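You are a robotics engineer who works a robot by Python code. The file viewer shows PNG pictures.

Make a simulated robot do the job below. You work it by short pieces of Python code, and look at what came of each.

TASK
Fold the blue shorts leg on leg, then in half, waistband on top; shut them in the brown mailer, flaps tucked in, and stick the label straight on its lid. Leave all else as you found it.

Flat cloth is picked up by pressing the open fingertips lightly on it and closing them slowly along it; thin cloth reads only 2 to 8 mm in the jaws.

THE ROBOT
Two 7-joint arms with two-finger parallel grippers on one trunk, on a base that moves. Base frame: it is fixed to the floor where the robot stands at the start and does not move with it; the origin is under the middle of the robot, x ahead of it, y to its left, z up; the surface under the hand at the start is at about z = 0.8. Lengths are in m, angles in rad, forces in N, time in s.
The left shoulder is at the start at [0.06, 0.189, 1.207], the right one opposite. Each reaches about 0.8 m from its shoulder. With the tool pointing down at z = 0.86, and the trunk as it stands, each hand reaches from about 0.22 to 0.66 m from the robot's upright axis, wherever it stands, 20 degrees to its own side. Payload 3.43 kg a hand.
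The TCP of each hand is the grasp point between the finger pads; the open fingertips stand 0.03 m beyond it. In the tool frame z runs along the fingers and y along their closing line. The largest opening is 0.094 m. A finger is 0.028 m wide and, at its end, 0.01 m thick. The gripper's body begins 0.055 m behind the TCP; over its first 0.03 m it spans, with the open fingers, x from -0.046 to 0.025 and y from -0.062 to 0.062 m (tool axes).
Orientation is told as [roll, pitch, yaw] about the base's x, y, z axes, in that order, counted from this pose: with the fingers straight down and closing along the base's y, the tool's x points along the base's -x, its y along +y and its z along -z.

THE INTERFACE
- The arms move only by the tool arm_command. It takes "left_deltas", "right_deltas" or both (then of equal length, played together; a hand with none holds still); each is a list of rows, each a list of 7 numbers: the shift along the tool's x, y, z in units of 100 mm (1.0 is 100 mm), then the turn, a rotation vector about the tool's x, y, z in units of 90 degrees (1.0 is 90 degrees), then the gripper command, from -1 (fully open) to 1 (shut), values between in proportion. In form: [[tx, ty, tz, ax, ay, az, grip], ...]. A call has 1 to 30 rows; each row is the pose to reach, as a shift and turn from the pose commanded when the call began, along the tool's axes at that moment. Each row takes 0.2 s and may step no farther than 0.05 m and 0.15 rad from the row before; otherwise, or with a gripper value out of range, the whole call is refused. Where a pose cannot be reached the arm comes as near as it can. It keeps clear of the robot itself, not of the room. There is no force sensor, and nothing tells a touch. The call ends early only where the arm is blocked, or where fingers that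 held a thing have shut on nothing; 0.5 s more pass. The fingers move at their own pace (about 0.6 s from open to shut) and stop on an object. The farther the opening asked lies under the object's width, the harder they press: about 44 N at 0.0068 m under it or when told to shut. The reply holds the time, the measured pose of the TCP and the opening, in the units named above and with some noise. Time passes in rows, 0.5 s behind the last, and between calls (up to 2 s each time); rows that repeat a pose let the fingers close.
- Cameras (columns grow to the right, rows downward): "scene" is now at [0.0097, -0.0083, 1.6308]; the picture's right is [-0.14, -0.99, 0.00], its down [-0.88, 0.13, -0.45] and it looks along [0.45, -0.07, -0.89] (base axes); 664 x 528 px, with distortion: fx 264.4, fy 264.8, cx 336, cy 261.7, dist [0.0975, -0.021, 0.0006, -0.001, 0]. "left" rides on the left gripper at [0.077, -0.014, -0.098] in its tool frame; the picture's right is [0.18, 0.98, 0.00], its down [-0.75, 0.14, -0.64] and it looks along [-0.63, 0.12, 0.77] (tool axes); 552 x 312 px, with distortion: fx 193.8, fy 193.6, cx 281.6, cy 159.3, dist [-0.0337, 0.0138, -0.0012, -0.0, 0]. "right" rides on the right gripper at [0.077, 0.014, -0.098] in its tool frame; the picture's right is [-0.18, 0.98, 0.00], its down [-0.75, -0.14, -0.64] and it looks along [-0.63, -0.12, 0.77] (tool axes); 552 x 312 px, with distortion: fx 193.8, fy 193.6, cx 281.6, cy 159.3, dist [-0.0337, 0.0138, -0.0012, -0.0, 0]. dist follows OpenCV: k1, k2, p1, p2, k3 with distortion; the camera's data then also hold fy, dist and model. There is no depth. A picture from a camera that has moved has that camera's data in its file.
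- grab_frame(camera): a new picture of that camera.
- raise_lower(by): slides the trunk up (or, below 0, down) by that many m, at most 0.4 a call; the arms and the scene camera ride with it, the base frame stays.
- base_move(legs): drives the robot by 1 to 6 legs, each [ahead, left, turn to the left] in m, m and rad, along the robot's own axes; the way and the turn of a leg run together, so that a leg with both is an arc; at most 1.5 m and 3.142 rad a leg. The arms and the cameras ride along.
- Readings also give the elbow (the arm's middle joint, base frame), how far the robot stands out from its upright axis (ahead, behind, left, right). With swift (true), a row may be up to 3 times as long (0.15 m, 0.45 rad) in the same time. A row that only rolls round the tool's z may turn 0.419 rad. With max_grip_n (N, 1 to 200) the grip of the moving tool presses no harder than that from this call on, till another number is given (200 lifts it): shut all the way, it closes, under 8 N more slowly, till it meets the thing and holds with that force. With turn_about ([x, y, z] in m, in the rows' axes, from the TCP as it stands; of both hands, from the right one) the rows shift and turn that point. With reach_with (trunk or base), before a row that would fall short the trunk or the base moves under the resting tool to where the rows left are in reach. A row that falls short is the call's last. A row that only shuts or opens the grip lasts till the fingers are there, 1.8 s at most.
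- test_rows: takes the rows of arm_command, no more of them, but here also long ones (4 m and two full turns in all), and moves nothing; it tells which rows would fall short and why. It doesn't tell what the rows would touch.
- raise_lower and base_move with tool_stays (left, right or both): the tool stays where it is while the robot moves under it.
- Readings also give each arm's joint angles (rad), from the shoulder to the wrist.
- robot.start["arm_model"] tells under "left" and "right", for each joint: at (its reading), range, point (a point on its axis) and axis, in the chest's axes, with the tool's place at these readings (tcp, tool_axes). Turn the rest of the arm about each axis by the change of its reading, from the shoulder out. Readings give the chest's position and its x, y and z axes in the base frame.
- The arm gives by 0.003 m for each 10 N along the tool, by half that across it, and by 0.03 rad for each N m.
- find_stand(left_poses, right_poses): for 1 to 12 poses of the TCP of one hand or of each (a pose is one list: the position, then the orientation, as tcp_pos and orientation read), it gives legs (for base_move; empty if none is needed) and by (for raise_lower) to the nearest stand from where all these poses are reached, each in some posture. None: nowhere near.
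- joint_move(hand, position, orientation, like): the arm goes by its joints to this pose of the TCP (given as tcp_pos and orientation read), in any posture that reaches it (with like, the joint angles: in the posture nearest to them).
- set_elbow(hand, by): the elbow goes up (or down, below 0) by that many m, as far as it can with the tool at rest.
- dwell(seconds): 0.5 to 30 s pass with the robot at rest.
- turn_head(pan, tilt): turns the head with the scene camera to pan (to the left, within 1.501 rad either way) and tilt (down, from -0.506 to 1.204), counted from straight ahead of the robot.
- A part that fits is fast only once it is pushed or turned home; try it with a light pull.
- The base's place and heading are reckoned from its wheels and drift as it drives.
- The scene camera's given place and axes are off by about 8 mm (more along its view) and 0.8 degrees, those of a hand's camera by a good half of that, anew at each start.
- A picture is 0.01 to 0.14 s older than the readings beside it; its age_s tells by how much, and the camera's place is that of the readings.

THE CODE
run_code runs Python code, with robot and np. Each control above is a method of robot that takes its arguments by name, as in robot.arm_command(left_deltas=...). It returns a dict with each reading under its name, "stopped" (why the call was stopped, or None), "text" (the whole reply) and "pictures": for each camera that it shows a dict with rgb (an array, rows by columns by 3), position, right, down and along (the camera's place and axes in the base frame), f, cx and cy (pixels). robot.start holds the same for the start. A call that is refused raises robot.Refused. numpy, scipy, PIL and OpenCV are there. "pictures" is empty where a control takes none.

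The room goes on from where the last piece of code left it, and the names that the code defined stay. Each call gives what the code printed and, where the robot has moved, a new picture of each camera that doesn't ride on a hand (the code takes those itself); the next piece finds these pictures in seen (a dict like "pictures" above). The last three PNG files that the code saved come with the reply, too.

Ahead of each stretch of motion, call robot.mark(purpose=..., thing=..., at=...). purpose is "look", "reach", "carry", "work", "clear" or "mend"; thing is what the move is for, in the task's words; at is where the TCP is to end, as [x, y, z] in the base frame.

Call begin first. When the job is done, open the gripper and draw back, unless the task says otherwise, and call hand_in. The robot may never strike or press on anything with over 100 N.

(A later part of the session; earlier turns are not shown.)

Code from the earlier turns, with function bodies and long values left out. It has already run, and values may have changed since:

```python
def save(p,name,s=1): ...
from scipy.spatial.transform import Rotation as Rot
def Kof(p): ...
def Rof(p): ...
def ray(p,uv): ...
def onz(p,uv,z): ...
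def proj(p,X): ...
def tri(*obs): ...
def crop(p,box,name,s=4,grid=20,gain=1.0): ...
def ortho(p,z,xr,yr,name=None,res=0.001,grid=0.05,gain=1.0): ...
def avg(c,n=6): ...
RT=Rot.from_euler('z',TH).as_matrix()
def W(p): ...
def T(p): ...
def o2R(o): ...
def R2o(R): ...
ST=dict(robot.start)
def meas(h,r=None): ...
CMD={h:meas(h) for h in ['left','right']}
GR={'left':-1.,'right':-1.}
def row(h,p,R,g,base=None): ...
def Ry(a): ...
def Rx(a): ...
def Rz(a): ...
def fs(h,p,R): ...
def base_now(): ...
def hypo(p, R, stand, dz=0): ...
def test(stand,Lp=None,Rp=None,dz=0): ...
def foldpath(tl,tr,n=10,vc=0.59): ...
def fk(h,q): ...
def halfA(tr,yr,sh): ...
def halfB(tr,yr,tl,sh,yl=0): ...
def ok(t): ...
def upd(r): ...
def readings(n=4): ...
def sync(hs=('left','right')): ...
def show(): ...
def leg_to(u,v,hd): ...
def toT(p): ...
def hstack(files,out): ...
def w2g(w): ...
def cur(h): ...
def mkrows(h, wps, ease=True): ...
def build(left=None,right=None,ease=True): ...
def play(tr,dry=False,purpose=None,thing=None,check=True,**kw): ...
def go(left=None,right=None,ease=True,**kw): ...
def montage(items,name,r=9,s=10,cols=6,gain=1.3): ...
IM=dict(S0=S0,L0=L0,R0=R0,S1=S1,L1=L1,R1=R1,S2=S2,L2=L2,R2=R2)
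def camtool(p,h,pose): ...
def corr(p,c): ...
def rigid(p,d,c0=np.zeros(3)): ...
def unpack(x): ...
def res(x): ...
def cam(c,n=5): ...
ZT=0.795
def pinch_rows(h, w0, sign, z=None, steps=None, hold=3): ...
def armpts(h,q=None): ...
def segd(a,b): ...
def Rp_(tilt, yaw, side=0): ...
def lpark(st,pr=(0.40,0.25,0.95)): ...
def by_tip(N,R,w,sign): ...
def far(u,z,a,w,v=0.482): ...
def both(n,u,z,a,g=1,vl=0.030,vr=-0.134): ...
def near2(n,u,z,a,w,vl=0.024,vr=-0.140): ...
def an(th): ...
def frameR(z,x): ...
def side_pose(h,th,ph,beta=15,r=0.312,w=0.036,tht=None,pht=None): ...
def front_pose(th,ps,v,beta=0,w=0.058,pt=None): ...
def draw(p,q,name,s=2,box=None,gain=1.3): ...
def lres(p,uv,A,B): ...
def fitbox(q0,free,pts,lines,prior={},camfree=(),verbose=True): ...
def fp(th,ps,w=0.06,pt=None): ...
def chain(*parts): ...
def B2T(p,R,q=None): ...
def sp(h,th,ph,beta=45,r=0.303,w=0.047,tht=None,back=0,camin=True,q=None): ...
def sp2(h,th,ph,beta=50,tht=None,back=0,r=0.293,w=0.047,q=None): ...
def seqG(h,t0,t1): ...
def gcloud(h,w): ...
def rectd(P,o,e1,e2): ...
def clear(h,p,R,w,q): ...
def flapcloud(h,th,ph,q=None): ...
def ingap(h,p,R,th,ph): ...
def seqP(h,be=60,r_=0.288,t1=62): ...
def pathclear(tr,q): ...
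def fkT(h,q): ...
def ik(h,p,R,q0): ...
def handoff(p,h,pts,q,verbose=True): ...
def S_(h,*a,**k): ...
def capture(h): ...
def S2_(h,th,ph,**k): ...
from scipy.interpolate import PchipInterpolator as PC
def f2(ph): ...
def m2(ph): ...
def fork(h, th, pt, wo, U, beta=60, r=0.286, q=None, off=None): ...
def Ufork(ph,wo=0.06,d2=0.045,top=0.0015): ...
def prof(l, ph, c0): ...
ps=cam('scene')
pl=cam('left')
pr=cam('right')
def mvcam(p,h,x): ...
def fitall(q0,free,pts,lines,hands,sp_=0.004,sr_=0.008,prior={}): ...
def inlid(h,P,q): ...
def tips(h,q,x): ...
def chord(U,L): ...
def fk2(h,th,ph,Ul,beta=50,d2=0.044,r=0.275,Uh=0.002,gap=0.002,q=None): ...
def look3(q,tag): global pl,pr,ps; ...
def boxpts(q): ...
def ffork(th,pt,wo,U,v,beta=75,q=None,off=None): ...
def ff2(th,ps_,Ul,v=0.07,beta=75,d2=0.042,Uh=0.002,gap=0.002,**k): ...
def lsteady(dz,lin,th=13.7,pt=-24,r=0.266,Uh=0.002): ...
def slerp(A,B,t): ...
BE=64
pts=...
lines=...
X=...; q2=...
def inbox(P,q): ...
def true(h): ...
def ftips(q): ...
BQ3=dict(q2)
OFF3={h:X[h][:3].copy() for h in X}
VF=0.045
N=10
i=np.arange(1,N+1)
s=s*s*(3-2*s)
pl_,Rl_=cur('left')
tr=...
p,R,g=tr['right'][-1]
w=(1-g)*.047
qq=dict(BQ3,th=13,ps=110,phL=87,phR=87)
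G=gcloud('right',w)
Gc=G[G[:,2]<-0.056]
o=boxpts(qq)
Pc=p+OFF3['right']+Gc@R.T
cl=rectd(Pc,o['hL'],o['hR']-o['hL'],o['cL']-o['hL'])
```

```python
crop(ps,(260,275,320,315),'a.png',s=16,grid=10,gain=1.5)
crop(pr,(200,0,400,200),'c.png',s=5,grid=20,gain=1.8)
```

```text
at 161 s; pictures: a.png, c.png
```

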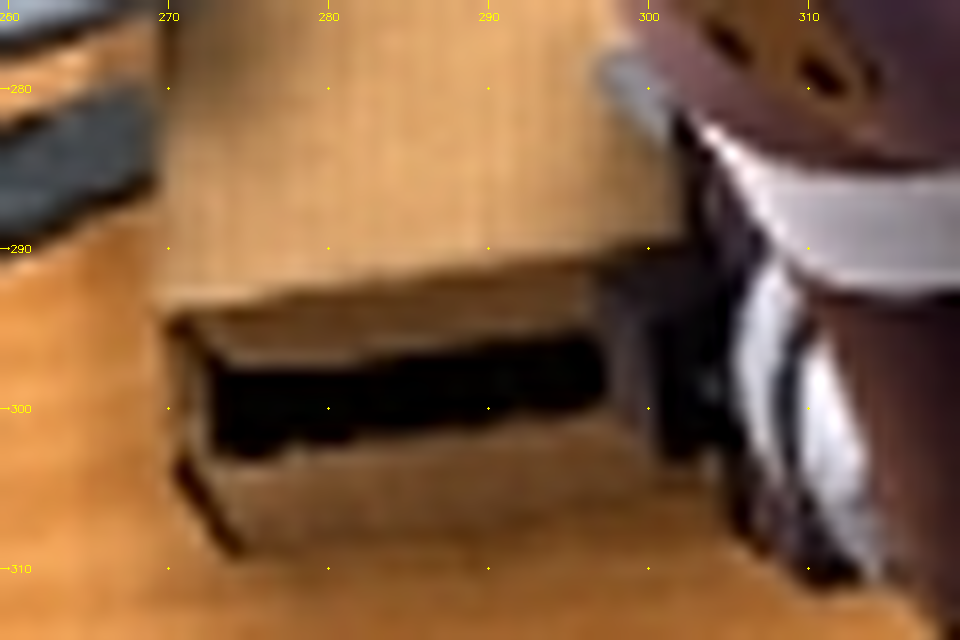

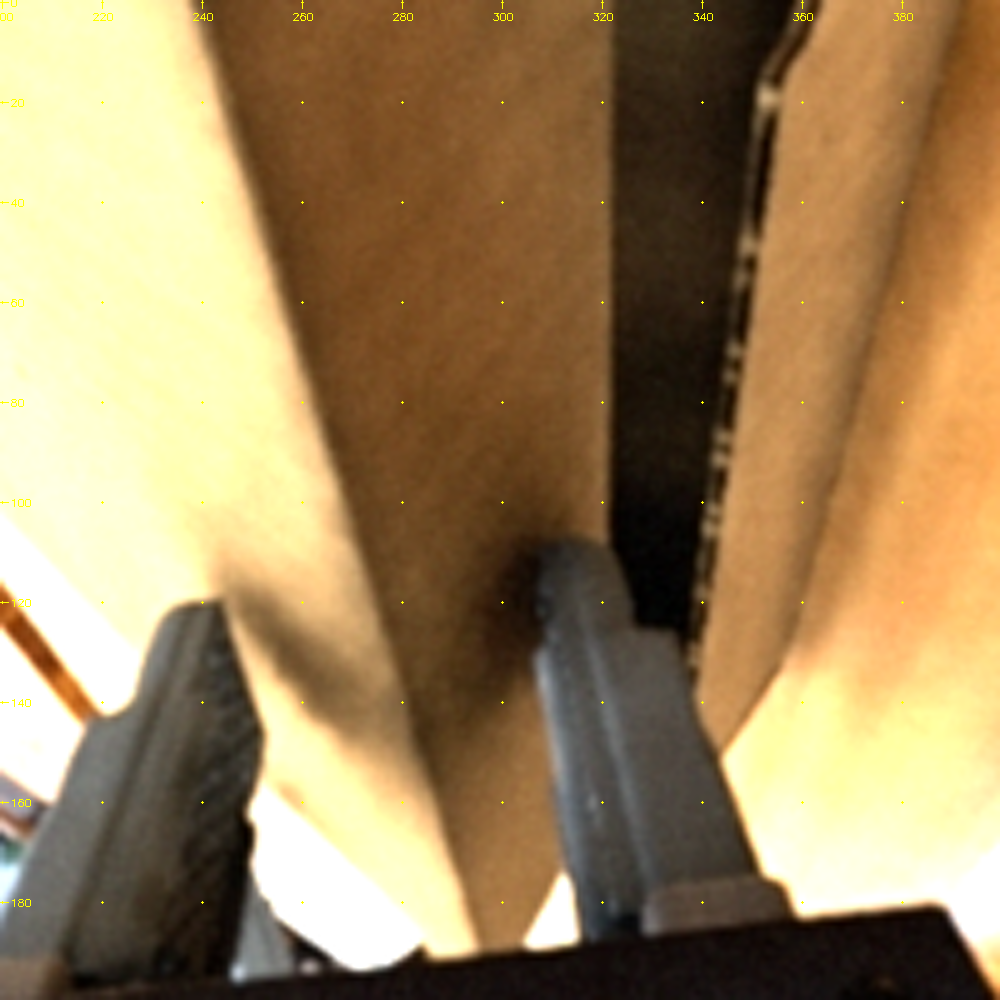

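```python
N=20;i=np.arange(1,N+1)
U_=np.array([-0.040,0.003]); pt0,wo0=chord(U_,0.037*f2(110)+0.002*m2(110)); print(pt0,wo0)
th_=PC([0,1,6,10,18,20],[13,12.7,8.8,7.6,0.9,0.5])(i)
pt_=PC([0,6,12,20],[pt0,pt0,-62,-62])(i); wo_=PC([0,6,11,20],[wo0,wo0,0.066,0.066])(i)
tr={'right':[(*ffork(th_[k],pt_[k],wo_[k],U_,VF,BE+6),w2g(wo_[k])) for k in range(N)]}
for k in range(3,N,2):
    p,R,g=tr['right'][k]; print(k,round(th_[k],1),clear('right',p+OFF3['right'],R,wo_[k],dict(BQ3,th=th_[k],ps=100)))
r=play(tr,purpose='work',thing='front flap and lid of the brown mailer'); show(); look3(dict(BQ3,th=0.5,ps=90,phL=90,phR=90),'15')
```

```text
-37.23541278596197 0.048297900561164626
3 10.3 {'frontflap': 0, 'lid': 4, 'front': 19, 'lw': 126, 'rw': 150, 'table': 89}
5 8.8 {'frontflap': 0, 'lid': 4, 'front': 10, 'lw': 125, 'rw': 146, 'table': 80}
7 8.2 {'frontflap': 4, 'lid': 4, 'front': 11, 'lw': 125, 'rw': 148, 'table': 78}
9 7.6 {'frontflap': 18, 'lid': 4, 'front': 21, 'lw': 127, 'rw': 154, 'table': 81}
11 6.2 {'frontflap': 23, 'lid': 4, 'front': 23, 'lw': 128, 'rw': 153, 'table': 79}
13 4.1 {'frontflap': 23, 'lid': 4, 'front': 20, 'lw': 126, 'rw': 146, 'table': 65}
15 2.1 {'frontflap': 23, 'lid': 4, 'front': 19, 'lw': 126, 'rw': 140, 'table': 52}
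17 0.9 {'frontflap': 23, 'lid': 4, 'front': 19, 'lw': 125, 'rw': 136, 'table': 44}
19 0.5 {'frontflap': 23, 'lid': 4, 'front': 19, 'lw': 125, 'rw': 135, 'table': 42}
left T [0.3842 0.0988 0.9227] rpy [  63.     0.5 -150.8] w 0.0668 err mm [-0.1  2.6  3.6] deg [-0.4  0.2  0.1] q [ 0.49  1.38  0.8   0.9  -1.59 -1.1  -1.51]
right T [ 0.3049 -0.0423  0.882 ] rpy [-29.4 -17.8  99.8] w 0.0673 err mm [-2.1 -0.3  1.6] deg [ 0.1 -0.4 -0. ] q [-0.67  1.13  1.02  1.13  0.   -0.73 -0.99]
stand [-0.0481 -0.0865] -0.1 chest z 1.3722 t 165.0 stopped None
at 165 s; pictures: scene, a.png, b.png, c.png
```

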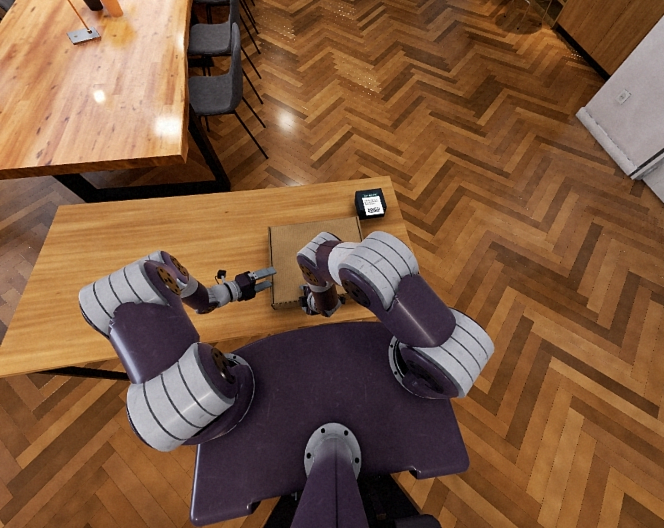

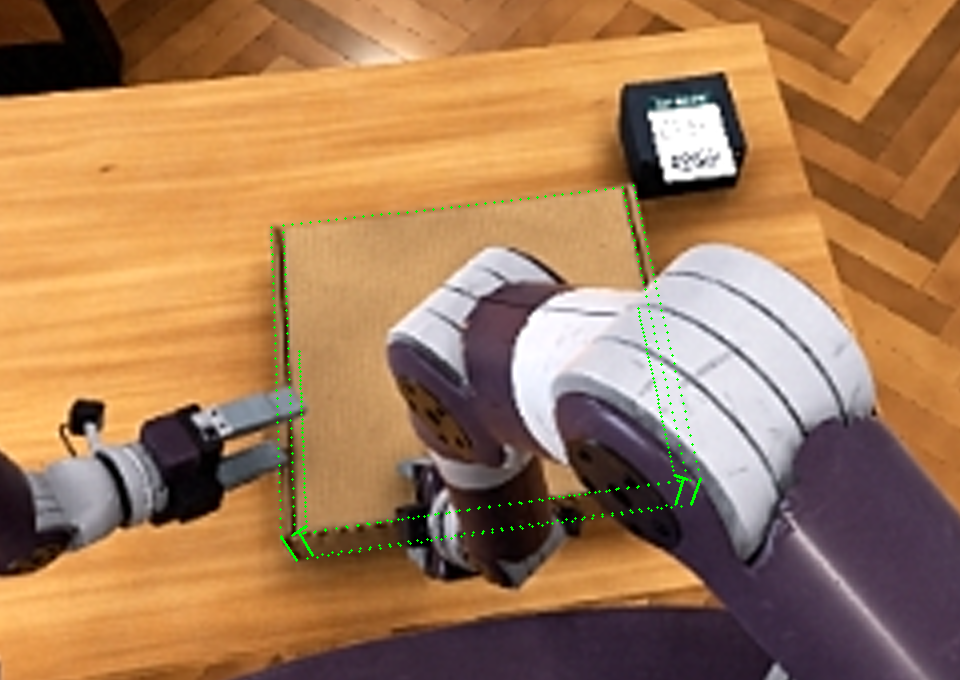

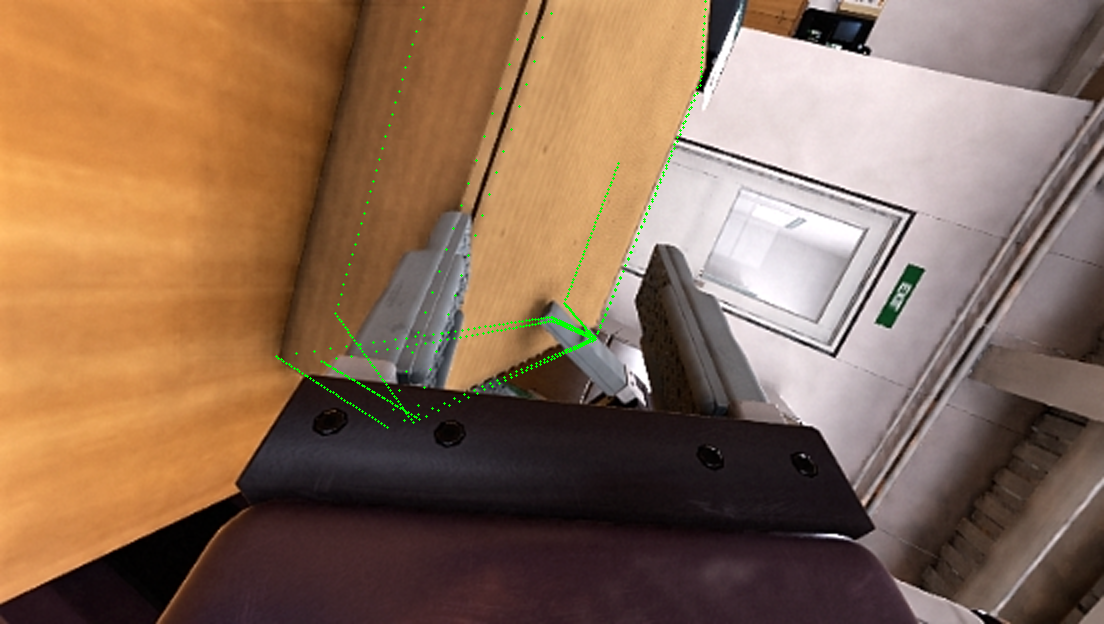

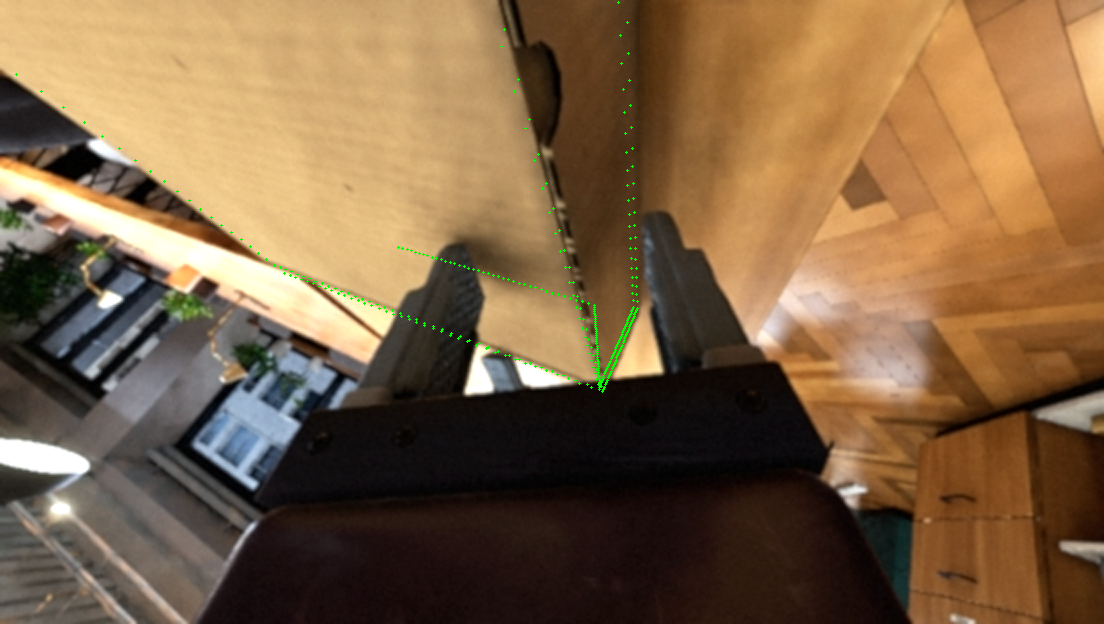

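```python
crop(pr,(200,0,360,200),'a.png',s=5,grid=20,gain=1.3)
crop(pl,(180,0,380,210),'b.png',s=5,grid=20,gain=1.1)
crop(IM['s11'],(345,178,395,228),'c.png',s=18,grid=5,gain=0.9)
```

```text
at 165 s; pictures: a.png, b.png, c.png
```

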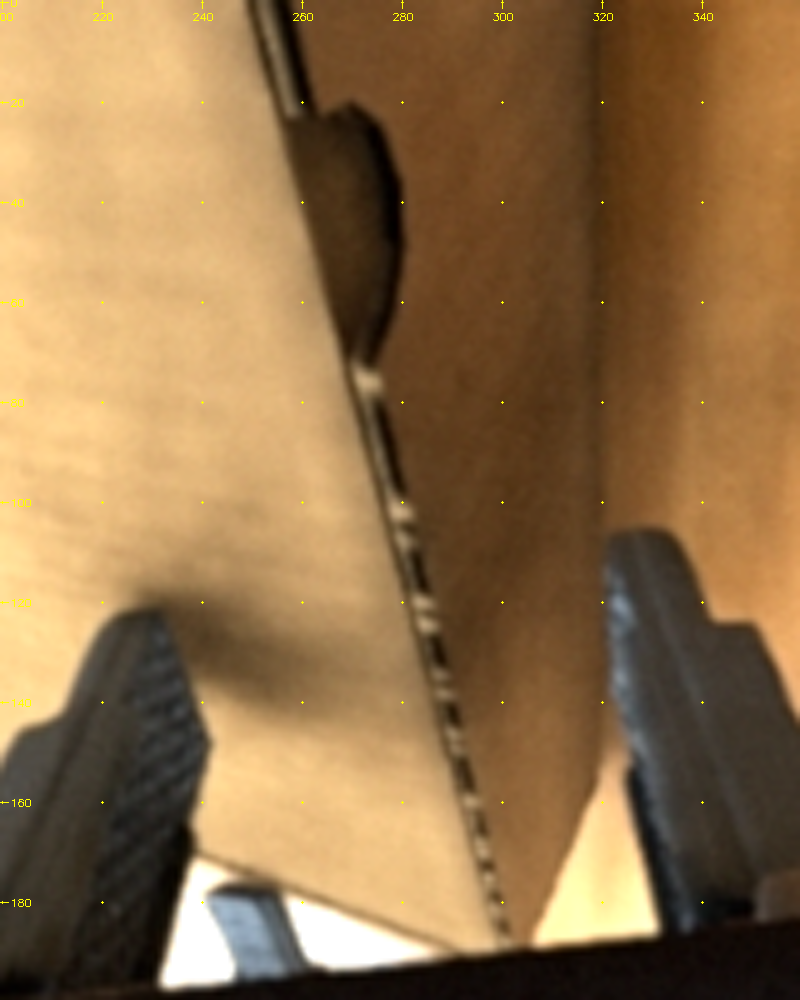

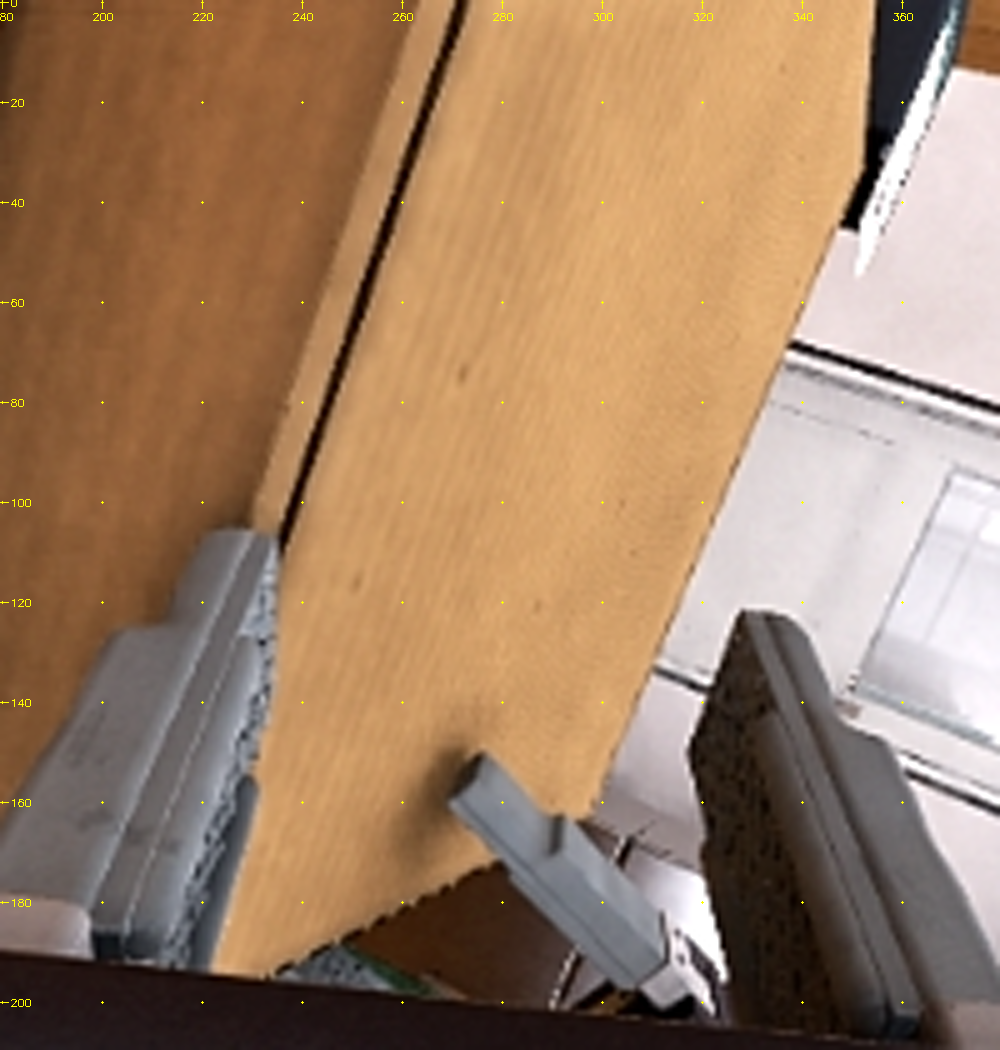

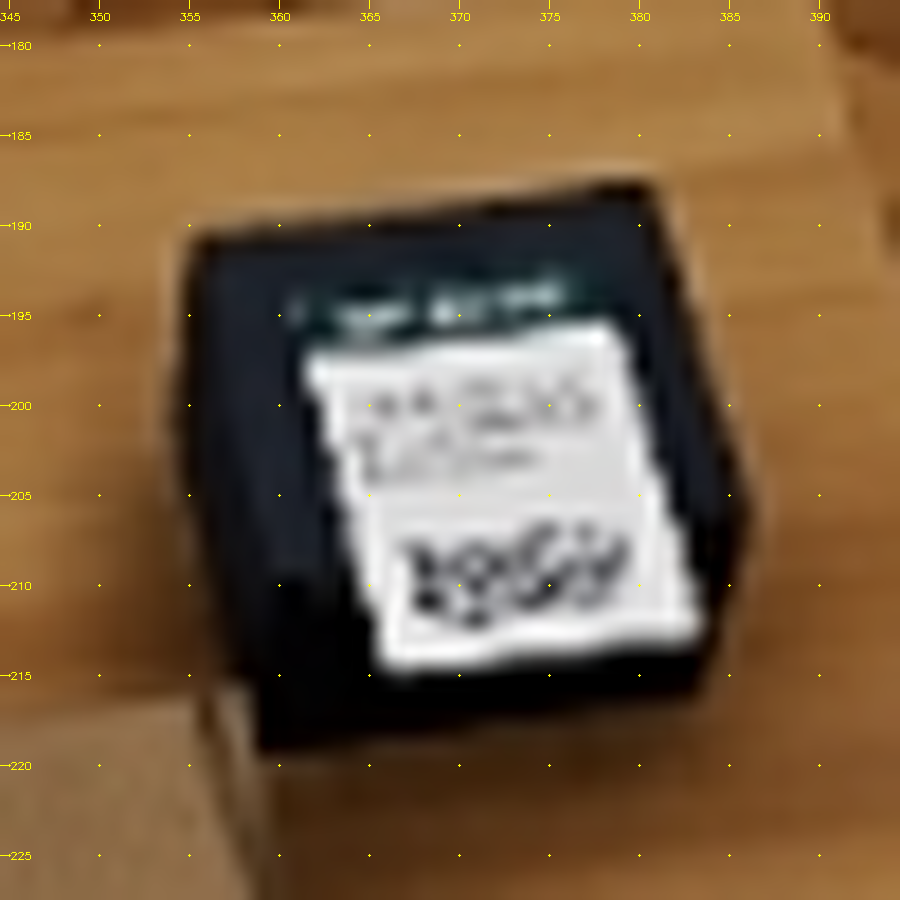

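```python
crop(IM['l9'],(400,0,510,95),'a.png',s=10,grid=10,gain=1.3)
crop(IM['l10'],(365,0,455,90),'b.png',s=10,grid=10,gain=1.3)
print(list(IM))
```

```text
['S0', 'L0', 'R0', 'S1', 'L1', 'R1', 'S2', 'L2', 'R2', 'S10', 'L10', 'R10', 'S11', 'L11', 'R11', 'S12', 'L12', 'R12', 's9', 'l9', 'r9', 's10', 'l10', 'r10', 's11', 'l11', 'r11', 's12', 'l12', 'r12', 's13', 'l13', 'r13', 's14', 'l14', 'r14', 's15', 'l15', 'r15']
at 165 s; pictures: a.png, b.png
```

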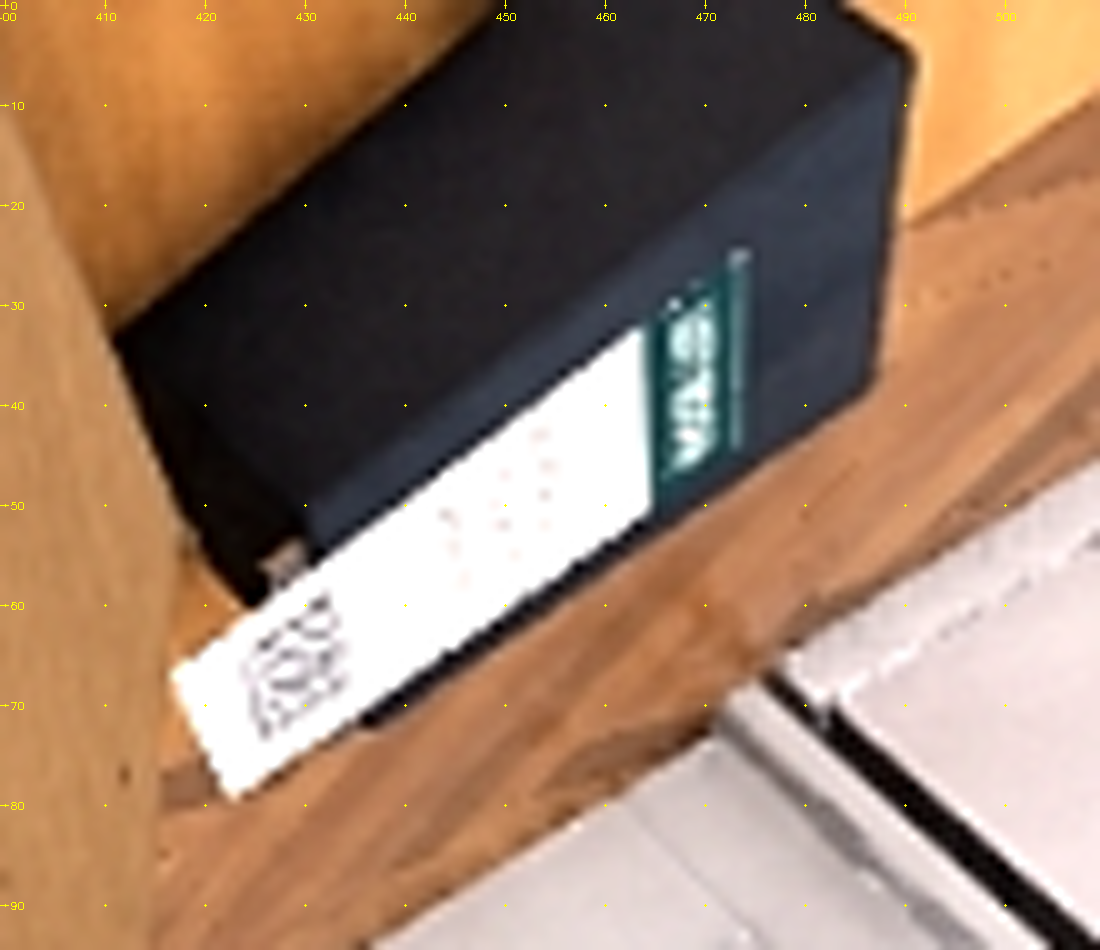

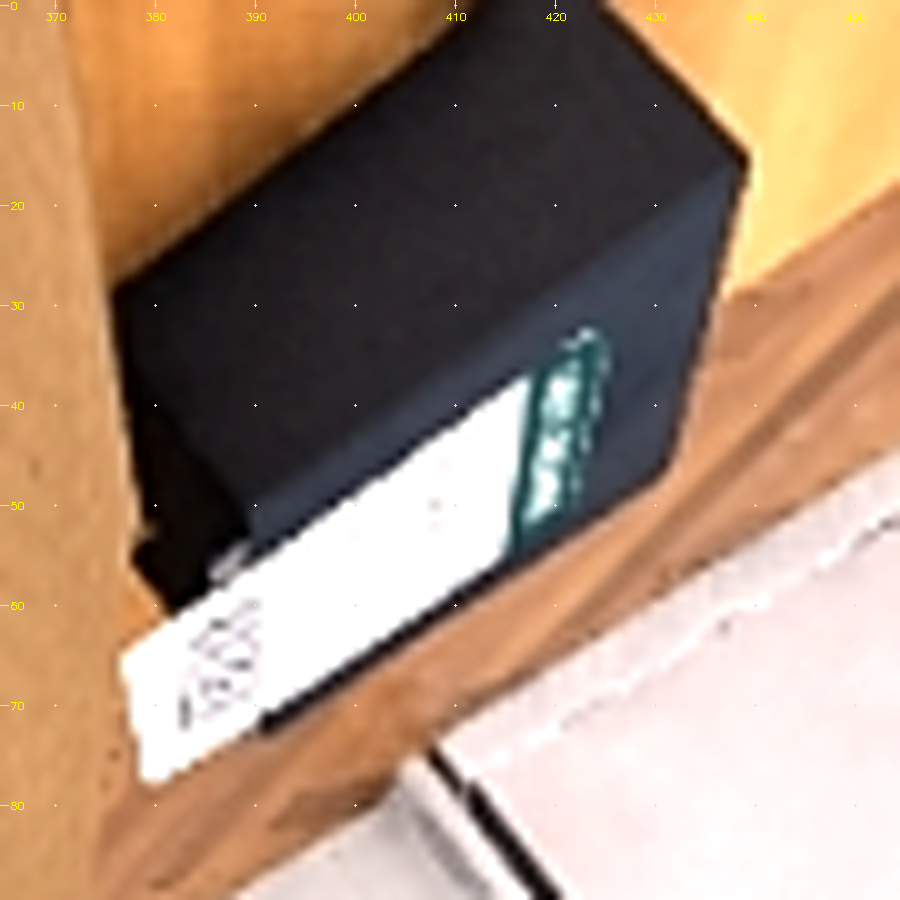

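```python
xl=np.array([0.0001,0.0047,0.0003,*np.radians([-0.16,-0.1,0.29])])
A=mvcam(IM['l9'],'left',xl);B=mvcam(IM['l10'],'left',xl);S=IM['s11']
obs={'labNL':((416.5,67),(376.3,65),(365.5,214.9)),'labNR':((422.5,79.5),(378.7,78),(383.6,212.7)),'whiteFL':((463.7,32),(417.5,36.5),(361.2,197.1)),'whiteFR':((464.7,50.5),(415,55),(378.6,195.2)),
 'labFL':((474,24.5),(424,32.5),(360.5,194.3)),'blkFL':((491,6),(439.5,15.5),(355.3,190.5)),'blkFR':((487,38.5),(431.5,46.5),(380.7,187.4)),'blkNR':((436,72.3),(391,73),(386.4,206)),'blkNL':((430,49),(389,50),(358.8,209.7))}
for k,(a,b,c) in obs.items(): print(k,tri((A,a),(B,b),(S,c)))
print('foot',onz(S,(358.8,219.3),ZT),onz(S,(383.3,216.2),ZT))
```

```text
labNL (array([ 0.6498, -0.3267,  0.8722]), array([0.0006, 0.0004, 0.0002]))
labNR (array([ 0.6518, -0.407 ,  0.8699]), array([0.0012, 0.0009, 0.0004]))
whiteFL (array([ 0.7482, -0.326 ,  0.873 ]), array([0.0005, 0.0006, 0.0002]))
whiteFR (array([ 0.7494, -0.4056,  0.8724]), array([0.0006, 0.0009, 0.0013]))
labFL (array([ 0.7638, -0.3258,  0.8738]), array([0.0016, 0.0015, 0.0003]))
blkFL (array([ 0.7912, -0.3069,  0.8724]), array([0.0013, 0.001 , 0.001 ]))
blkFR (array([ 0.7949, -0.4254,  0.8701]), array([0.0011, 0.0011, 0.0014]))
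blkNR (array([ 0.6872, -0.4278,  0.8674]), array([0.0008, 0.0008, 0.0001]))
blkNL (array([ 0.6847, -0.3041,  0.8691]), array([0.0016, 0.0013, 0.0009]))
foot [ 0.6863 -0.3103  0.795 ] [ 0.6872 -0.4262  0.795 ]
at 165 s; pictures: none, as the robot has not moved
```

```python
def Rh(pitch,yaw=0): return Rz(yaw)@Ry(pitch)@frameR(np.array([1.,0,0]),np.array([0,-1.,0]))
print(Rh(10))
from itertools import product
def ikst(h,p,R,st,dz,q0):
    pb,Rb=hypo(p,R,st,dz); return ik(h,T(pb),RT.T@Rb,q0)
for yaw in (0,20):
  pick=(np.array([0.675,-0.3665,0.871])-0.03*Rh(2,yaw)[:,2],Rh(2,yaw)); pre=(pick[0]-0.07*pick[1][:,2],pick[1])
  place=(np.array([0.42,-0.10,0.882])-0.03*Rh(10,yaw)[:,2],Rh(10,yaw)); ret=(place[0]-[0.04,0,0],place[1])
  for st,dz in [((-0.048,-0.0865,0),0),((-0.048,-0.0865,0),-0.1),((-0.15,-0.0865,0),-0.1),((-0.15,-0.0865,0),-0.18)]:
    print(yaw,st,dz); q_=np.array(ST['right_joint angles'])
    for nm,(p,R) in dict(pre=pre,pick=pick,place=place,ret=ret).items():
        q_,e=ikst('right',p,R,st,dz,q_); print('   ',nm,q_.round(2),round(e,3))
    print('   ',ok(test(st,Rp=[(np.array([0.33,-0.2,1.0]),Rh(30,15)),pre,pick,(pick[0]+[-0.05,0,0.06],pick[1]),place,ret],dz=dz)))
```

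```text
[[ 0.     -0.1736  0.9848]
 [-1.      0.      0.    ]
 [ 0.     -0.9848 -0.1736]]
0 (-0.048, -0.0865, 0) 0
    pre [ 0.25  2.47 -0.2   0.34 -0.29 -0.93 -1.43] 0.111
    pick [ 0.19  2.35 -0.21  0.34 -0.22 -0.6  -1.44] 0.413
    place [-0.77  1.93  0.28  1.1   0.76 -1.52 -1.45] 0.001
    ret [-0.9   1.92  0.32  1.15  0.89 -1.55 -1.37] 0.0
    right hand would fall short: row 2, 3, 4, 5, 6 (row 2: the arm would meet the robot's body; short by 0.041 m and 0.07 rad)
0 (-0.048, -0.0865, 0) -0.1
    pre [ 0.26  1.65  0.64  0.54 -0.27 -1.24 -1.49] 0.001
    pick [ 0.22  2.07  0.11  0.34 -0.27 -0.93 -1.41] 0.002
    place [-0.77  1.39  0.69  1.31  0.76 -1.57 -1.4 ] 0.001
    ret [-0.9   1.38  0.74  1.35  0.89 -1.6  -1.31] 0.0
    ok
0 (-0.15, -0.0865, 0) -0.1
    pre [ 0.2   2.24 -0.2   0.34 -0.27 -0.71 -1.39] 0.104
    pick [ 0.15  2.13 -0.21  0.34 -0.2  -0.4  -1.42] 0.552
    place [-0.55  1.56  0.32  1.29  0.55 -1.42 -1.55] 0.001
    ret [-0.62  1.52  0.39  1.38  0.62 -1.51 -1.49] 0.0
    right hand would fall short: row 2, 3, 4 (row 2: the arm would meet the robot's body; short by 0.019 m and 0.035 rad)
0 (-0.15, -0.0865, 0) -0.18
    pre [ 0.21  1.62  0.42  0.49 -0.25 -0.94 -1.43] 0.001
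    pick [ 0.17  2.06 -0.21  0.34 -0.27 -0.48 -1.36] 0.213
    place [-0.55  1.29  0.33  1.59  0.55 -1.45 -1.54] 0.001
    ret [-0.62  1.26  0.39  1.67  0.62 -1.54 -1.47] 0.0
    right hand would fall short: row 3 (row 3: the arm is stretched; short by 0.031 m and 0.0 rad)
20 (-0.048, -0.0865, 0) 0
    pre [ 0.44  2.4  -0.21  0.34 -0.86 -0.89 -1.13] 0.286
    pick [ 0.29  2.32 -0.21  0.34 -0.71 -0.62 -1.16] 0.53
    place [-0.45  1.88  0.41  1.11  0.11 -1.66 -1.54] 0.001
    ret [-0.55  1.88  0.47  1.16  0.21 -1.75 -1.5 ] 0.0
    right hand would fall short: row 2, 3, 4, 5 (row 2: the arm would meet the robot's body; short by 0.065 m and 0.087 rad)
20 (-0.048, -0.0865, 0) -0.1
    pre [ 0.49  1.92  0.27  0.43 -0.92 -1.19 -1.16] 0.002
    pick [ 0.36  2.25 -0.21  0.34 -0.87 -0.89 -1.02] 0.121
    place [-0.45  1.53  0.45  1.58  0.11 -1.82 -1.53] 0.001
    ret [-0.55  1.54  0.51  1.62  0.22 -1.92 -1.46] 0.0
    right hand would fall short: row 3 (row 3: the arm would meet the robot's body; short by 0.047 m and 0.0 rad)
20 (-0.15, -0.0865, 0) -0.1
    pre [ 0.34  2.19 -0.21  0.34 -0.85 -0.7  -0.99] 0.313
    pick [ 0.22  2.12 -0.21  0.34 -0.7  -0.44 -1.06] 0.671
    place [-0.3   1.51  0.42  1.3  -0.04 -1.48 -1.57] 0.001
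    ret [-0.35  1.48  0.49  1.39  0.01 -1.61 -1.57] 0.0
    right hand would fall short: row 2, 3, 4 (row 2: the arm is stretched; short by 0.05 m and 0.07 rad)
20 (-0.15, -0.0865, 0) -0.18
    pre [ 0.39  2.09 -0.19  0.35 -0.98 -0.88 -0.86] 0.052
    pick [ 0.25  2.04 -0.21  0.34 -0.84 -0.54 -0.92] 0.368
    place [-0.3   1.24  0.42  1.61 -0.04 -1.52 -1.58] 0.001
    ret [-0.35  1.21  0.49  1.69  0.01 -1.65 -1.57] 0.0
    right hand would fall short: row 2, 3, 4 (row 2: the arm is stretched; short by 0.008 m and 0.017 rad)
at 165 s; pictures: scene
```

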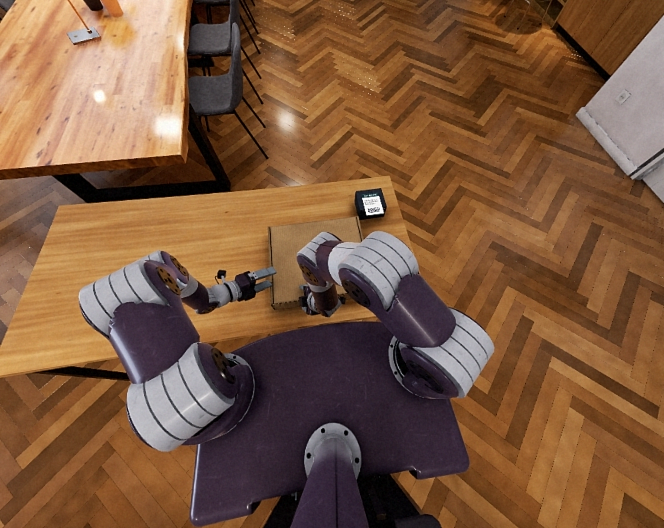

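```python
st=(-0.048,-0.0865,0)
for dz in (-0.14,-0.18):
    pick=(np.array([0.675,-0.3665,0.871])-0.03*Rh(2)[:,2],Rh(2)); pre=(pick[0]-0.07*pick[1][:,2],pick[1])
    place=(np.array([0.43,-0.10,0.882])-0.03*Rh(10)[:,2],Rh(10)); ret=(place[0]-[0.04,0,0],place[1])
    q_=np.array(ST['right_joint angles']); print(dz)
    for nm,(p,R) in dict(pre=pre,pick=pick,place=place,ret=ret).items():
        q_,e=ikst('right',p,R,st,dz,q_); print('   ',nm,q_.round(2),round(e,3))
    print(ok(test(st,Rp=[(np.array([0.33,-0.2,0.9]),Rh(30,15)),pre,pick,(pick[0]+[-0.05,0,0.06],pick[1]),place,ret],dz=dz)))
    for side,fw,yaw in ((0,0,0),(20,0,0),(30,0,0),(0,0,-90),(30,0,-90)):
        z=np.array([np.sin(np.radians(fw)),-np.sin(np.radians(side)),-np.cos(np.radians(side))]); R=frameR(z,Rz(yaw)@np.array([1.,0,0]))
        q_=np.array(ST['left_joint angles']); out=[]
        for p in ([0.48,0.12,0.98],[0.52,-0.10,0.895],[0.43,-0.10,0.895]):
            q_,e=ikst('left',np.array(p),R,st,dz,q_); out.append(str(q_.round(2))+' %.2f'%e)
        print('  L',side,yaw,*out)
```

```text
-0.14
    pre [ 0.26  1.42  0.79  0.65 -0.27 -1.27 -1.5 ] 0.001
    pick [ 0.22  1.7   0.45  0.45 -0.26 -1.02 -1.44] 0.0
    place [-0.74  1.12  0.95  1.24  0.74 -1.52 -1.45] 0.001
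    ret [-0.87  1.1   1.01  1.29  0.85 -1.56 -1.38] 0.0
ok
  L 0 0 [ 0.09  1.03 -0.17  1.7  -2.86 -0.53 -0.33] 0.15 [-0.32  1.46 -0.22  1.15 -2.86 -0.7   0.11] 0.19 [-0.41  1.27 -0.21  1.64 -2.86 -0.41  0.15] 0.12
  L 20 0 [ 0.17  0.77  0.53  1.12 -2.67 -0.84 -0.52] 0.00 [-0.27  1.23  0.33  0.78 -2.64 -0.77 -0.1 ] 0.00 [-0.32  0.86  0.68  1.11 -2.41 -0.51 -0.34] 0.00
  L 30 0 [ 0.24  0.84  0.52  1.08 -2.5  -0.96 -0.68] 0.00 [-0.2   1.24  0.36  0.79 -2.39 -0.8  -0.35] 0.00 [-0.25  0.86  0.74  1.08 -2.1  -0.6  -0.68] 0.00
  L 0 -90 [ 0.09  1.03 -0.17  1.7  -2.86 -0.53 -1.9 ] 0.15 [-0.32  1.46 -0.22  1.15 -2.86 -0.7  -1.46] 0.19 [-0.41  1.27 -0.21  1.64 -2.86 -0.41 -1.42] 0.12
  L 30 -90 [ 0.24  0.77  0.68  0.94 -2.52 -0.99 -2.22] 0.00 [-0.2   1.2   0.48  0.67 -2.41 -0.82 -1.89] 0.00 [-0.25  0.8   0.88  0.95 -2.16 -0.62 -2.18] 0.00
-0.18
    pre [ 0.26  1.23  0.9   0.77 -0.27 -1.29 -1.5 ] 0.001
    pick [ 0.22  1.47  0.62  0.57 -0.25 -1.06 -1.45] 0.0
    place [-0.74  0.92  1.05  1.32  0.74 -1.51 -1.47] 0.001
    ret [-0.87  0.9   1.11  1.37  0.85 -1.55 -1.39] 0.0
ok
  L 0 0 [ 0.1   0.94 -0.17  1.72 -2.86 -0.61 -0.33] 0.17 [-0.32  1.36 -0.22  1.21 -2.86 -0.73  0.11] 0.20 [-0.41  1.16 -0.21  1.69 -2.86 -0.46  0.15] 0.13
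  L 20 0 [ 0.17  0.68  0.53  1.15 -2.7  -0.9  -0.48] 0.00 [-0.26  1.11  0.37  0.84 -2.66 -0.8  -0.08] 0.00 [-0.32  0.75  0.67  1.18 -2.46 -0.54 -0.28] 0.00
  L 30 0 [ 0.24  0.74  0.51  1.11 -2.53 -1.01 -0.64] 0.00 [-0.2   1.11  0.39  0.85 -2.41 -0.82 -0.32] 0.00 [-0.25  0.74  0.72  1.16 -2.15 -0.62 -0.61] 0.00
  L 0 -90 [ 0.1   0.94 -0.17  1.72 -2.86 -0.61 -1.9 ] 0.17 [-0.32  1.36 -0.22  1.21 -2.86 -0.73 -1.46] 0.20 [-0.41  1.16 -0.21  1.69 -2.86 -0.46 -1.42] 0.13
  L 30 -90 [ 0.24  0.68  0.66  0.98 -2.54 -1.04 -2.18] 0.00 [-0.2   1.07  0.51  0.74 -2.43 -0.84 -1.86] 0.00 [-0.25  0.69  0.86  1.04 -2.2  -0.64 -2.13] 0.00
at 165 s; pictures: scene
```

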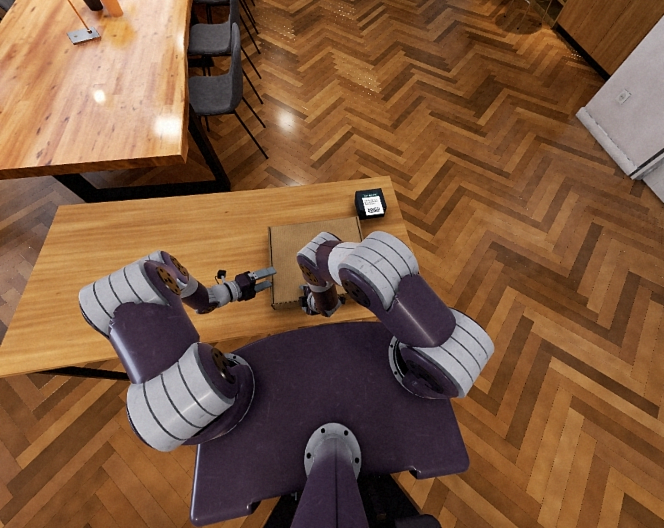

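```python
def Rs_(side): return frameR(np.array([0,-np.sin(np.radians(side)),-np.cos(np.radians(side))]),np.array([1.,0,0]))
DZ=0.17
pL,RL=cur('left');pR,RR=cur('right'); Rg=Rh(2,8)
Rk=[(3,pR+[-0.004,0,0.03],RR,GR['right']),(4,pR+[0.02,-0.05,0.10],slerp(RR,Rg,0.2),w2g(0.05)),(11,np.array([0.555,-0.378,0.91+DZ]),Rg,w2g(0.036))]
Lk=[(3,pL+[0,0.008,0.025],RL,GR['left']),(13,np.array([0.47,0.12,0.96+DZ]),Rs_(45),w2g(0.012))]
r=go(right=Rk,left=Lk,purpose='reach',thing='label')
if r and not r.get('stopped'):
    robot.mark(purpose='reach',thing='label',at=list(map(float,W([0.555,-0.378,0.91]))))
    upd(robot.raise_lower(by=-DZ)); sync(); show()
    ps=cam('scene');pl=cam('left');pr=cam('right'); pl['tcp']=T(meas('left')[0]);pr['tcp']=T(meas('right')[0]); IM.update(s16=ps,l16=pl,r16=pr)
    crop(ps,(220,120,460,330),'a.png',s=4,grid=20,gain=1.1);crop(pl,(0,0,552,312),'b.png',s=2,grid=0);crop(pr,(0,0,552,312),'c.png',s=2,grid=0)
```

```text
left T [0.4701 0.1196 0.9604] rpy [ 44.7   0.  179.9] w 0.0124 err mm [0. 0. 0.] deg [0. 0. 0.] q [ 0.33  0.89  0.51  1.06 -2.33 -1.15 -0.87]
right T [ 0.5536 -0.3774  0.9103] rpy [-88.1   0.1  98.1] w 0.0371 err mm [0. 0. 0.] deg [0. 0. 0.] q [ 0.38  1.1   0.95  0.87 -0.54 -1.35 -1.46]
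stand [-0.0481 -0.0865] -0.1 chest z 1.2058 t 172.2 stopped None
at 172 s; pictures: scene, a.png, b.png, c.png
```

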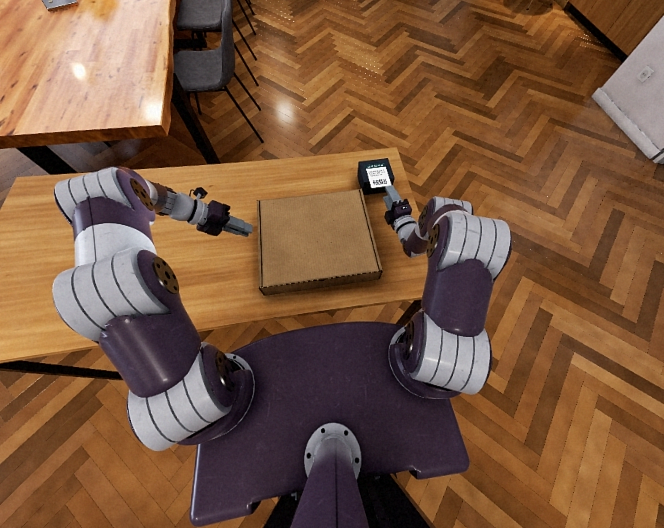

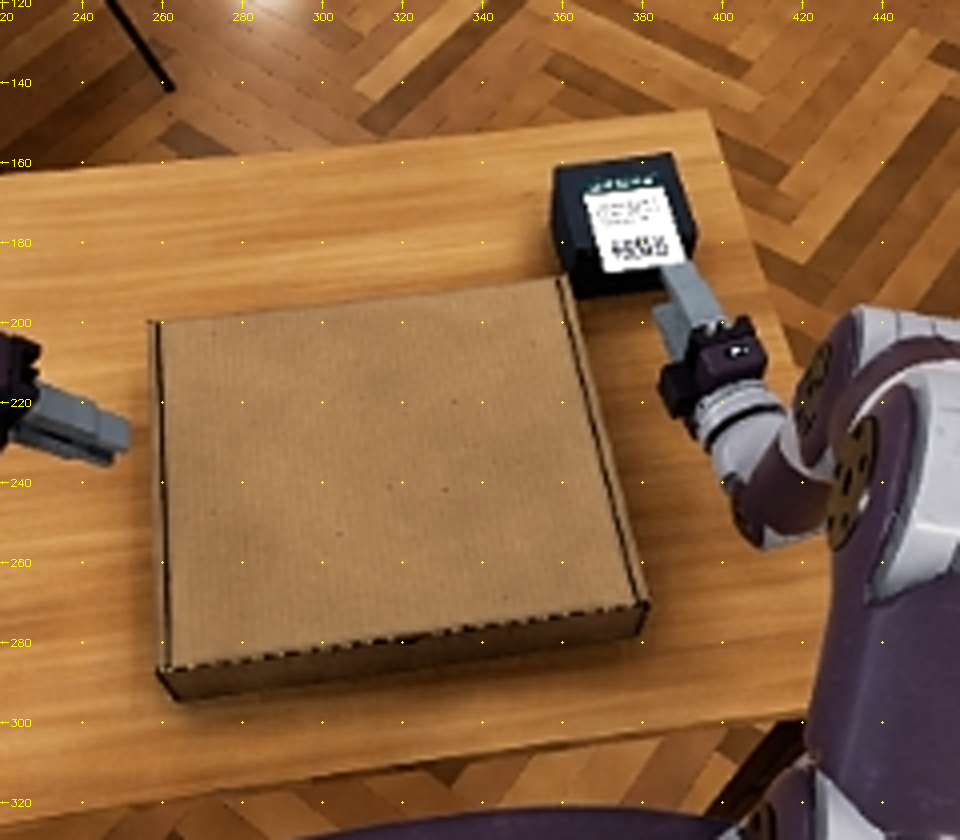

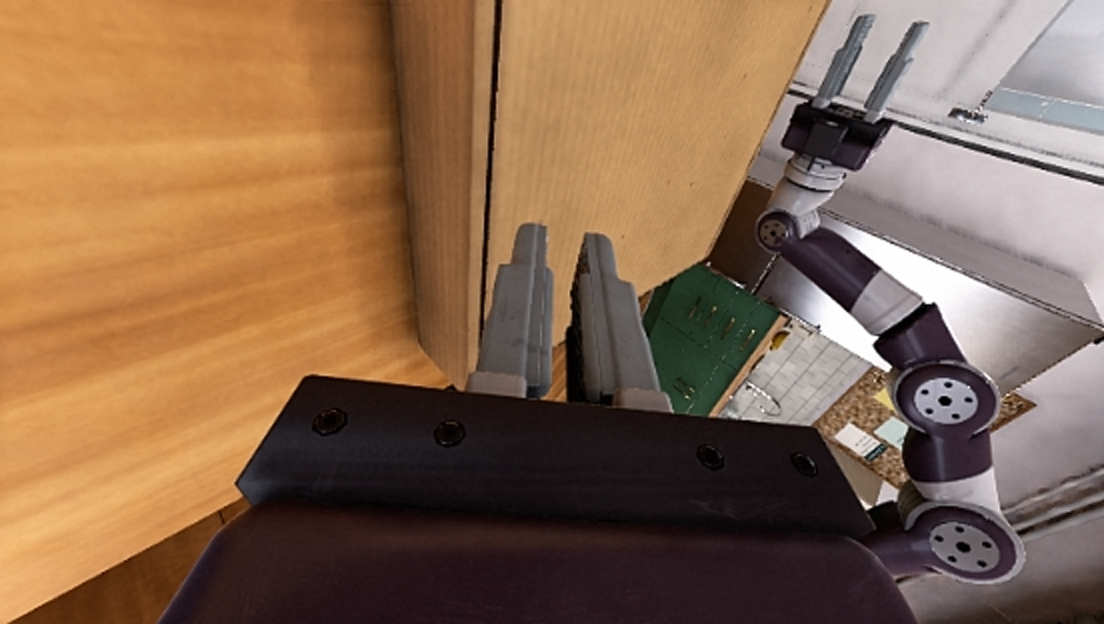

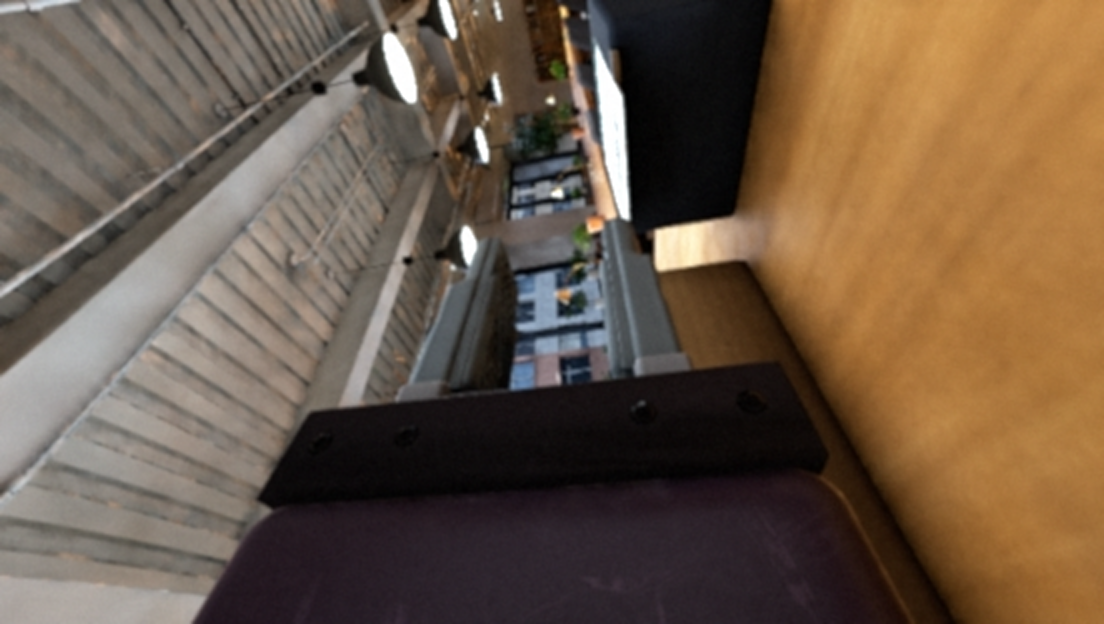

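```python
show()
ps=cam('scene',8);pr=cam('right',8); pr['tcp']=T(meas('right')[0]); IM.update(s16=ps,r16=pr)
crop(pr,(270,0,400,140),'a.png',s=7,grid=10,gain=1.8)
crop(ps,(350,150,405,205),'b.png',s=16,grid=5,gain=0.9)
crop(ps,(248,180,392,302),'c.png',s=7,grid=10,gain=1.2)
```

```text
left T [0.4701 0.1196 0.9604] rpy [ 44.7   0.  179.9] w 0.0124 err mm [0. 0. 0.] deg [0. 0. 0.] q [ 0.33  0.89  0.51  1.06 -2.33 -1.15 -0.87]
right T [ 0.5536 -0.3774  0.9103] rpy [-88.1   0.1  98.1] w 0.0371 err mm [0. 0. 0.] deg [0. 0. 0.] q [ 0.38  1.1   0.95  0.87 -0.54 -1.35 -1.46]
stand [-0.0481 -0.0865] -0.1 chest z 1.2058 t 172.2 stopped None
at 172 s; pictures: a.png, b.png, c.png
```

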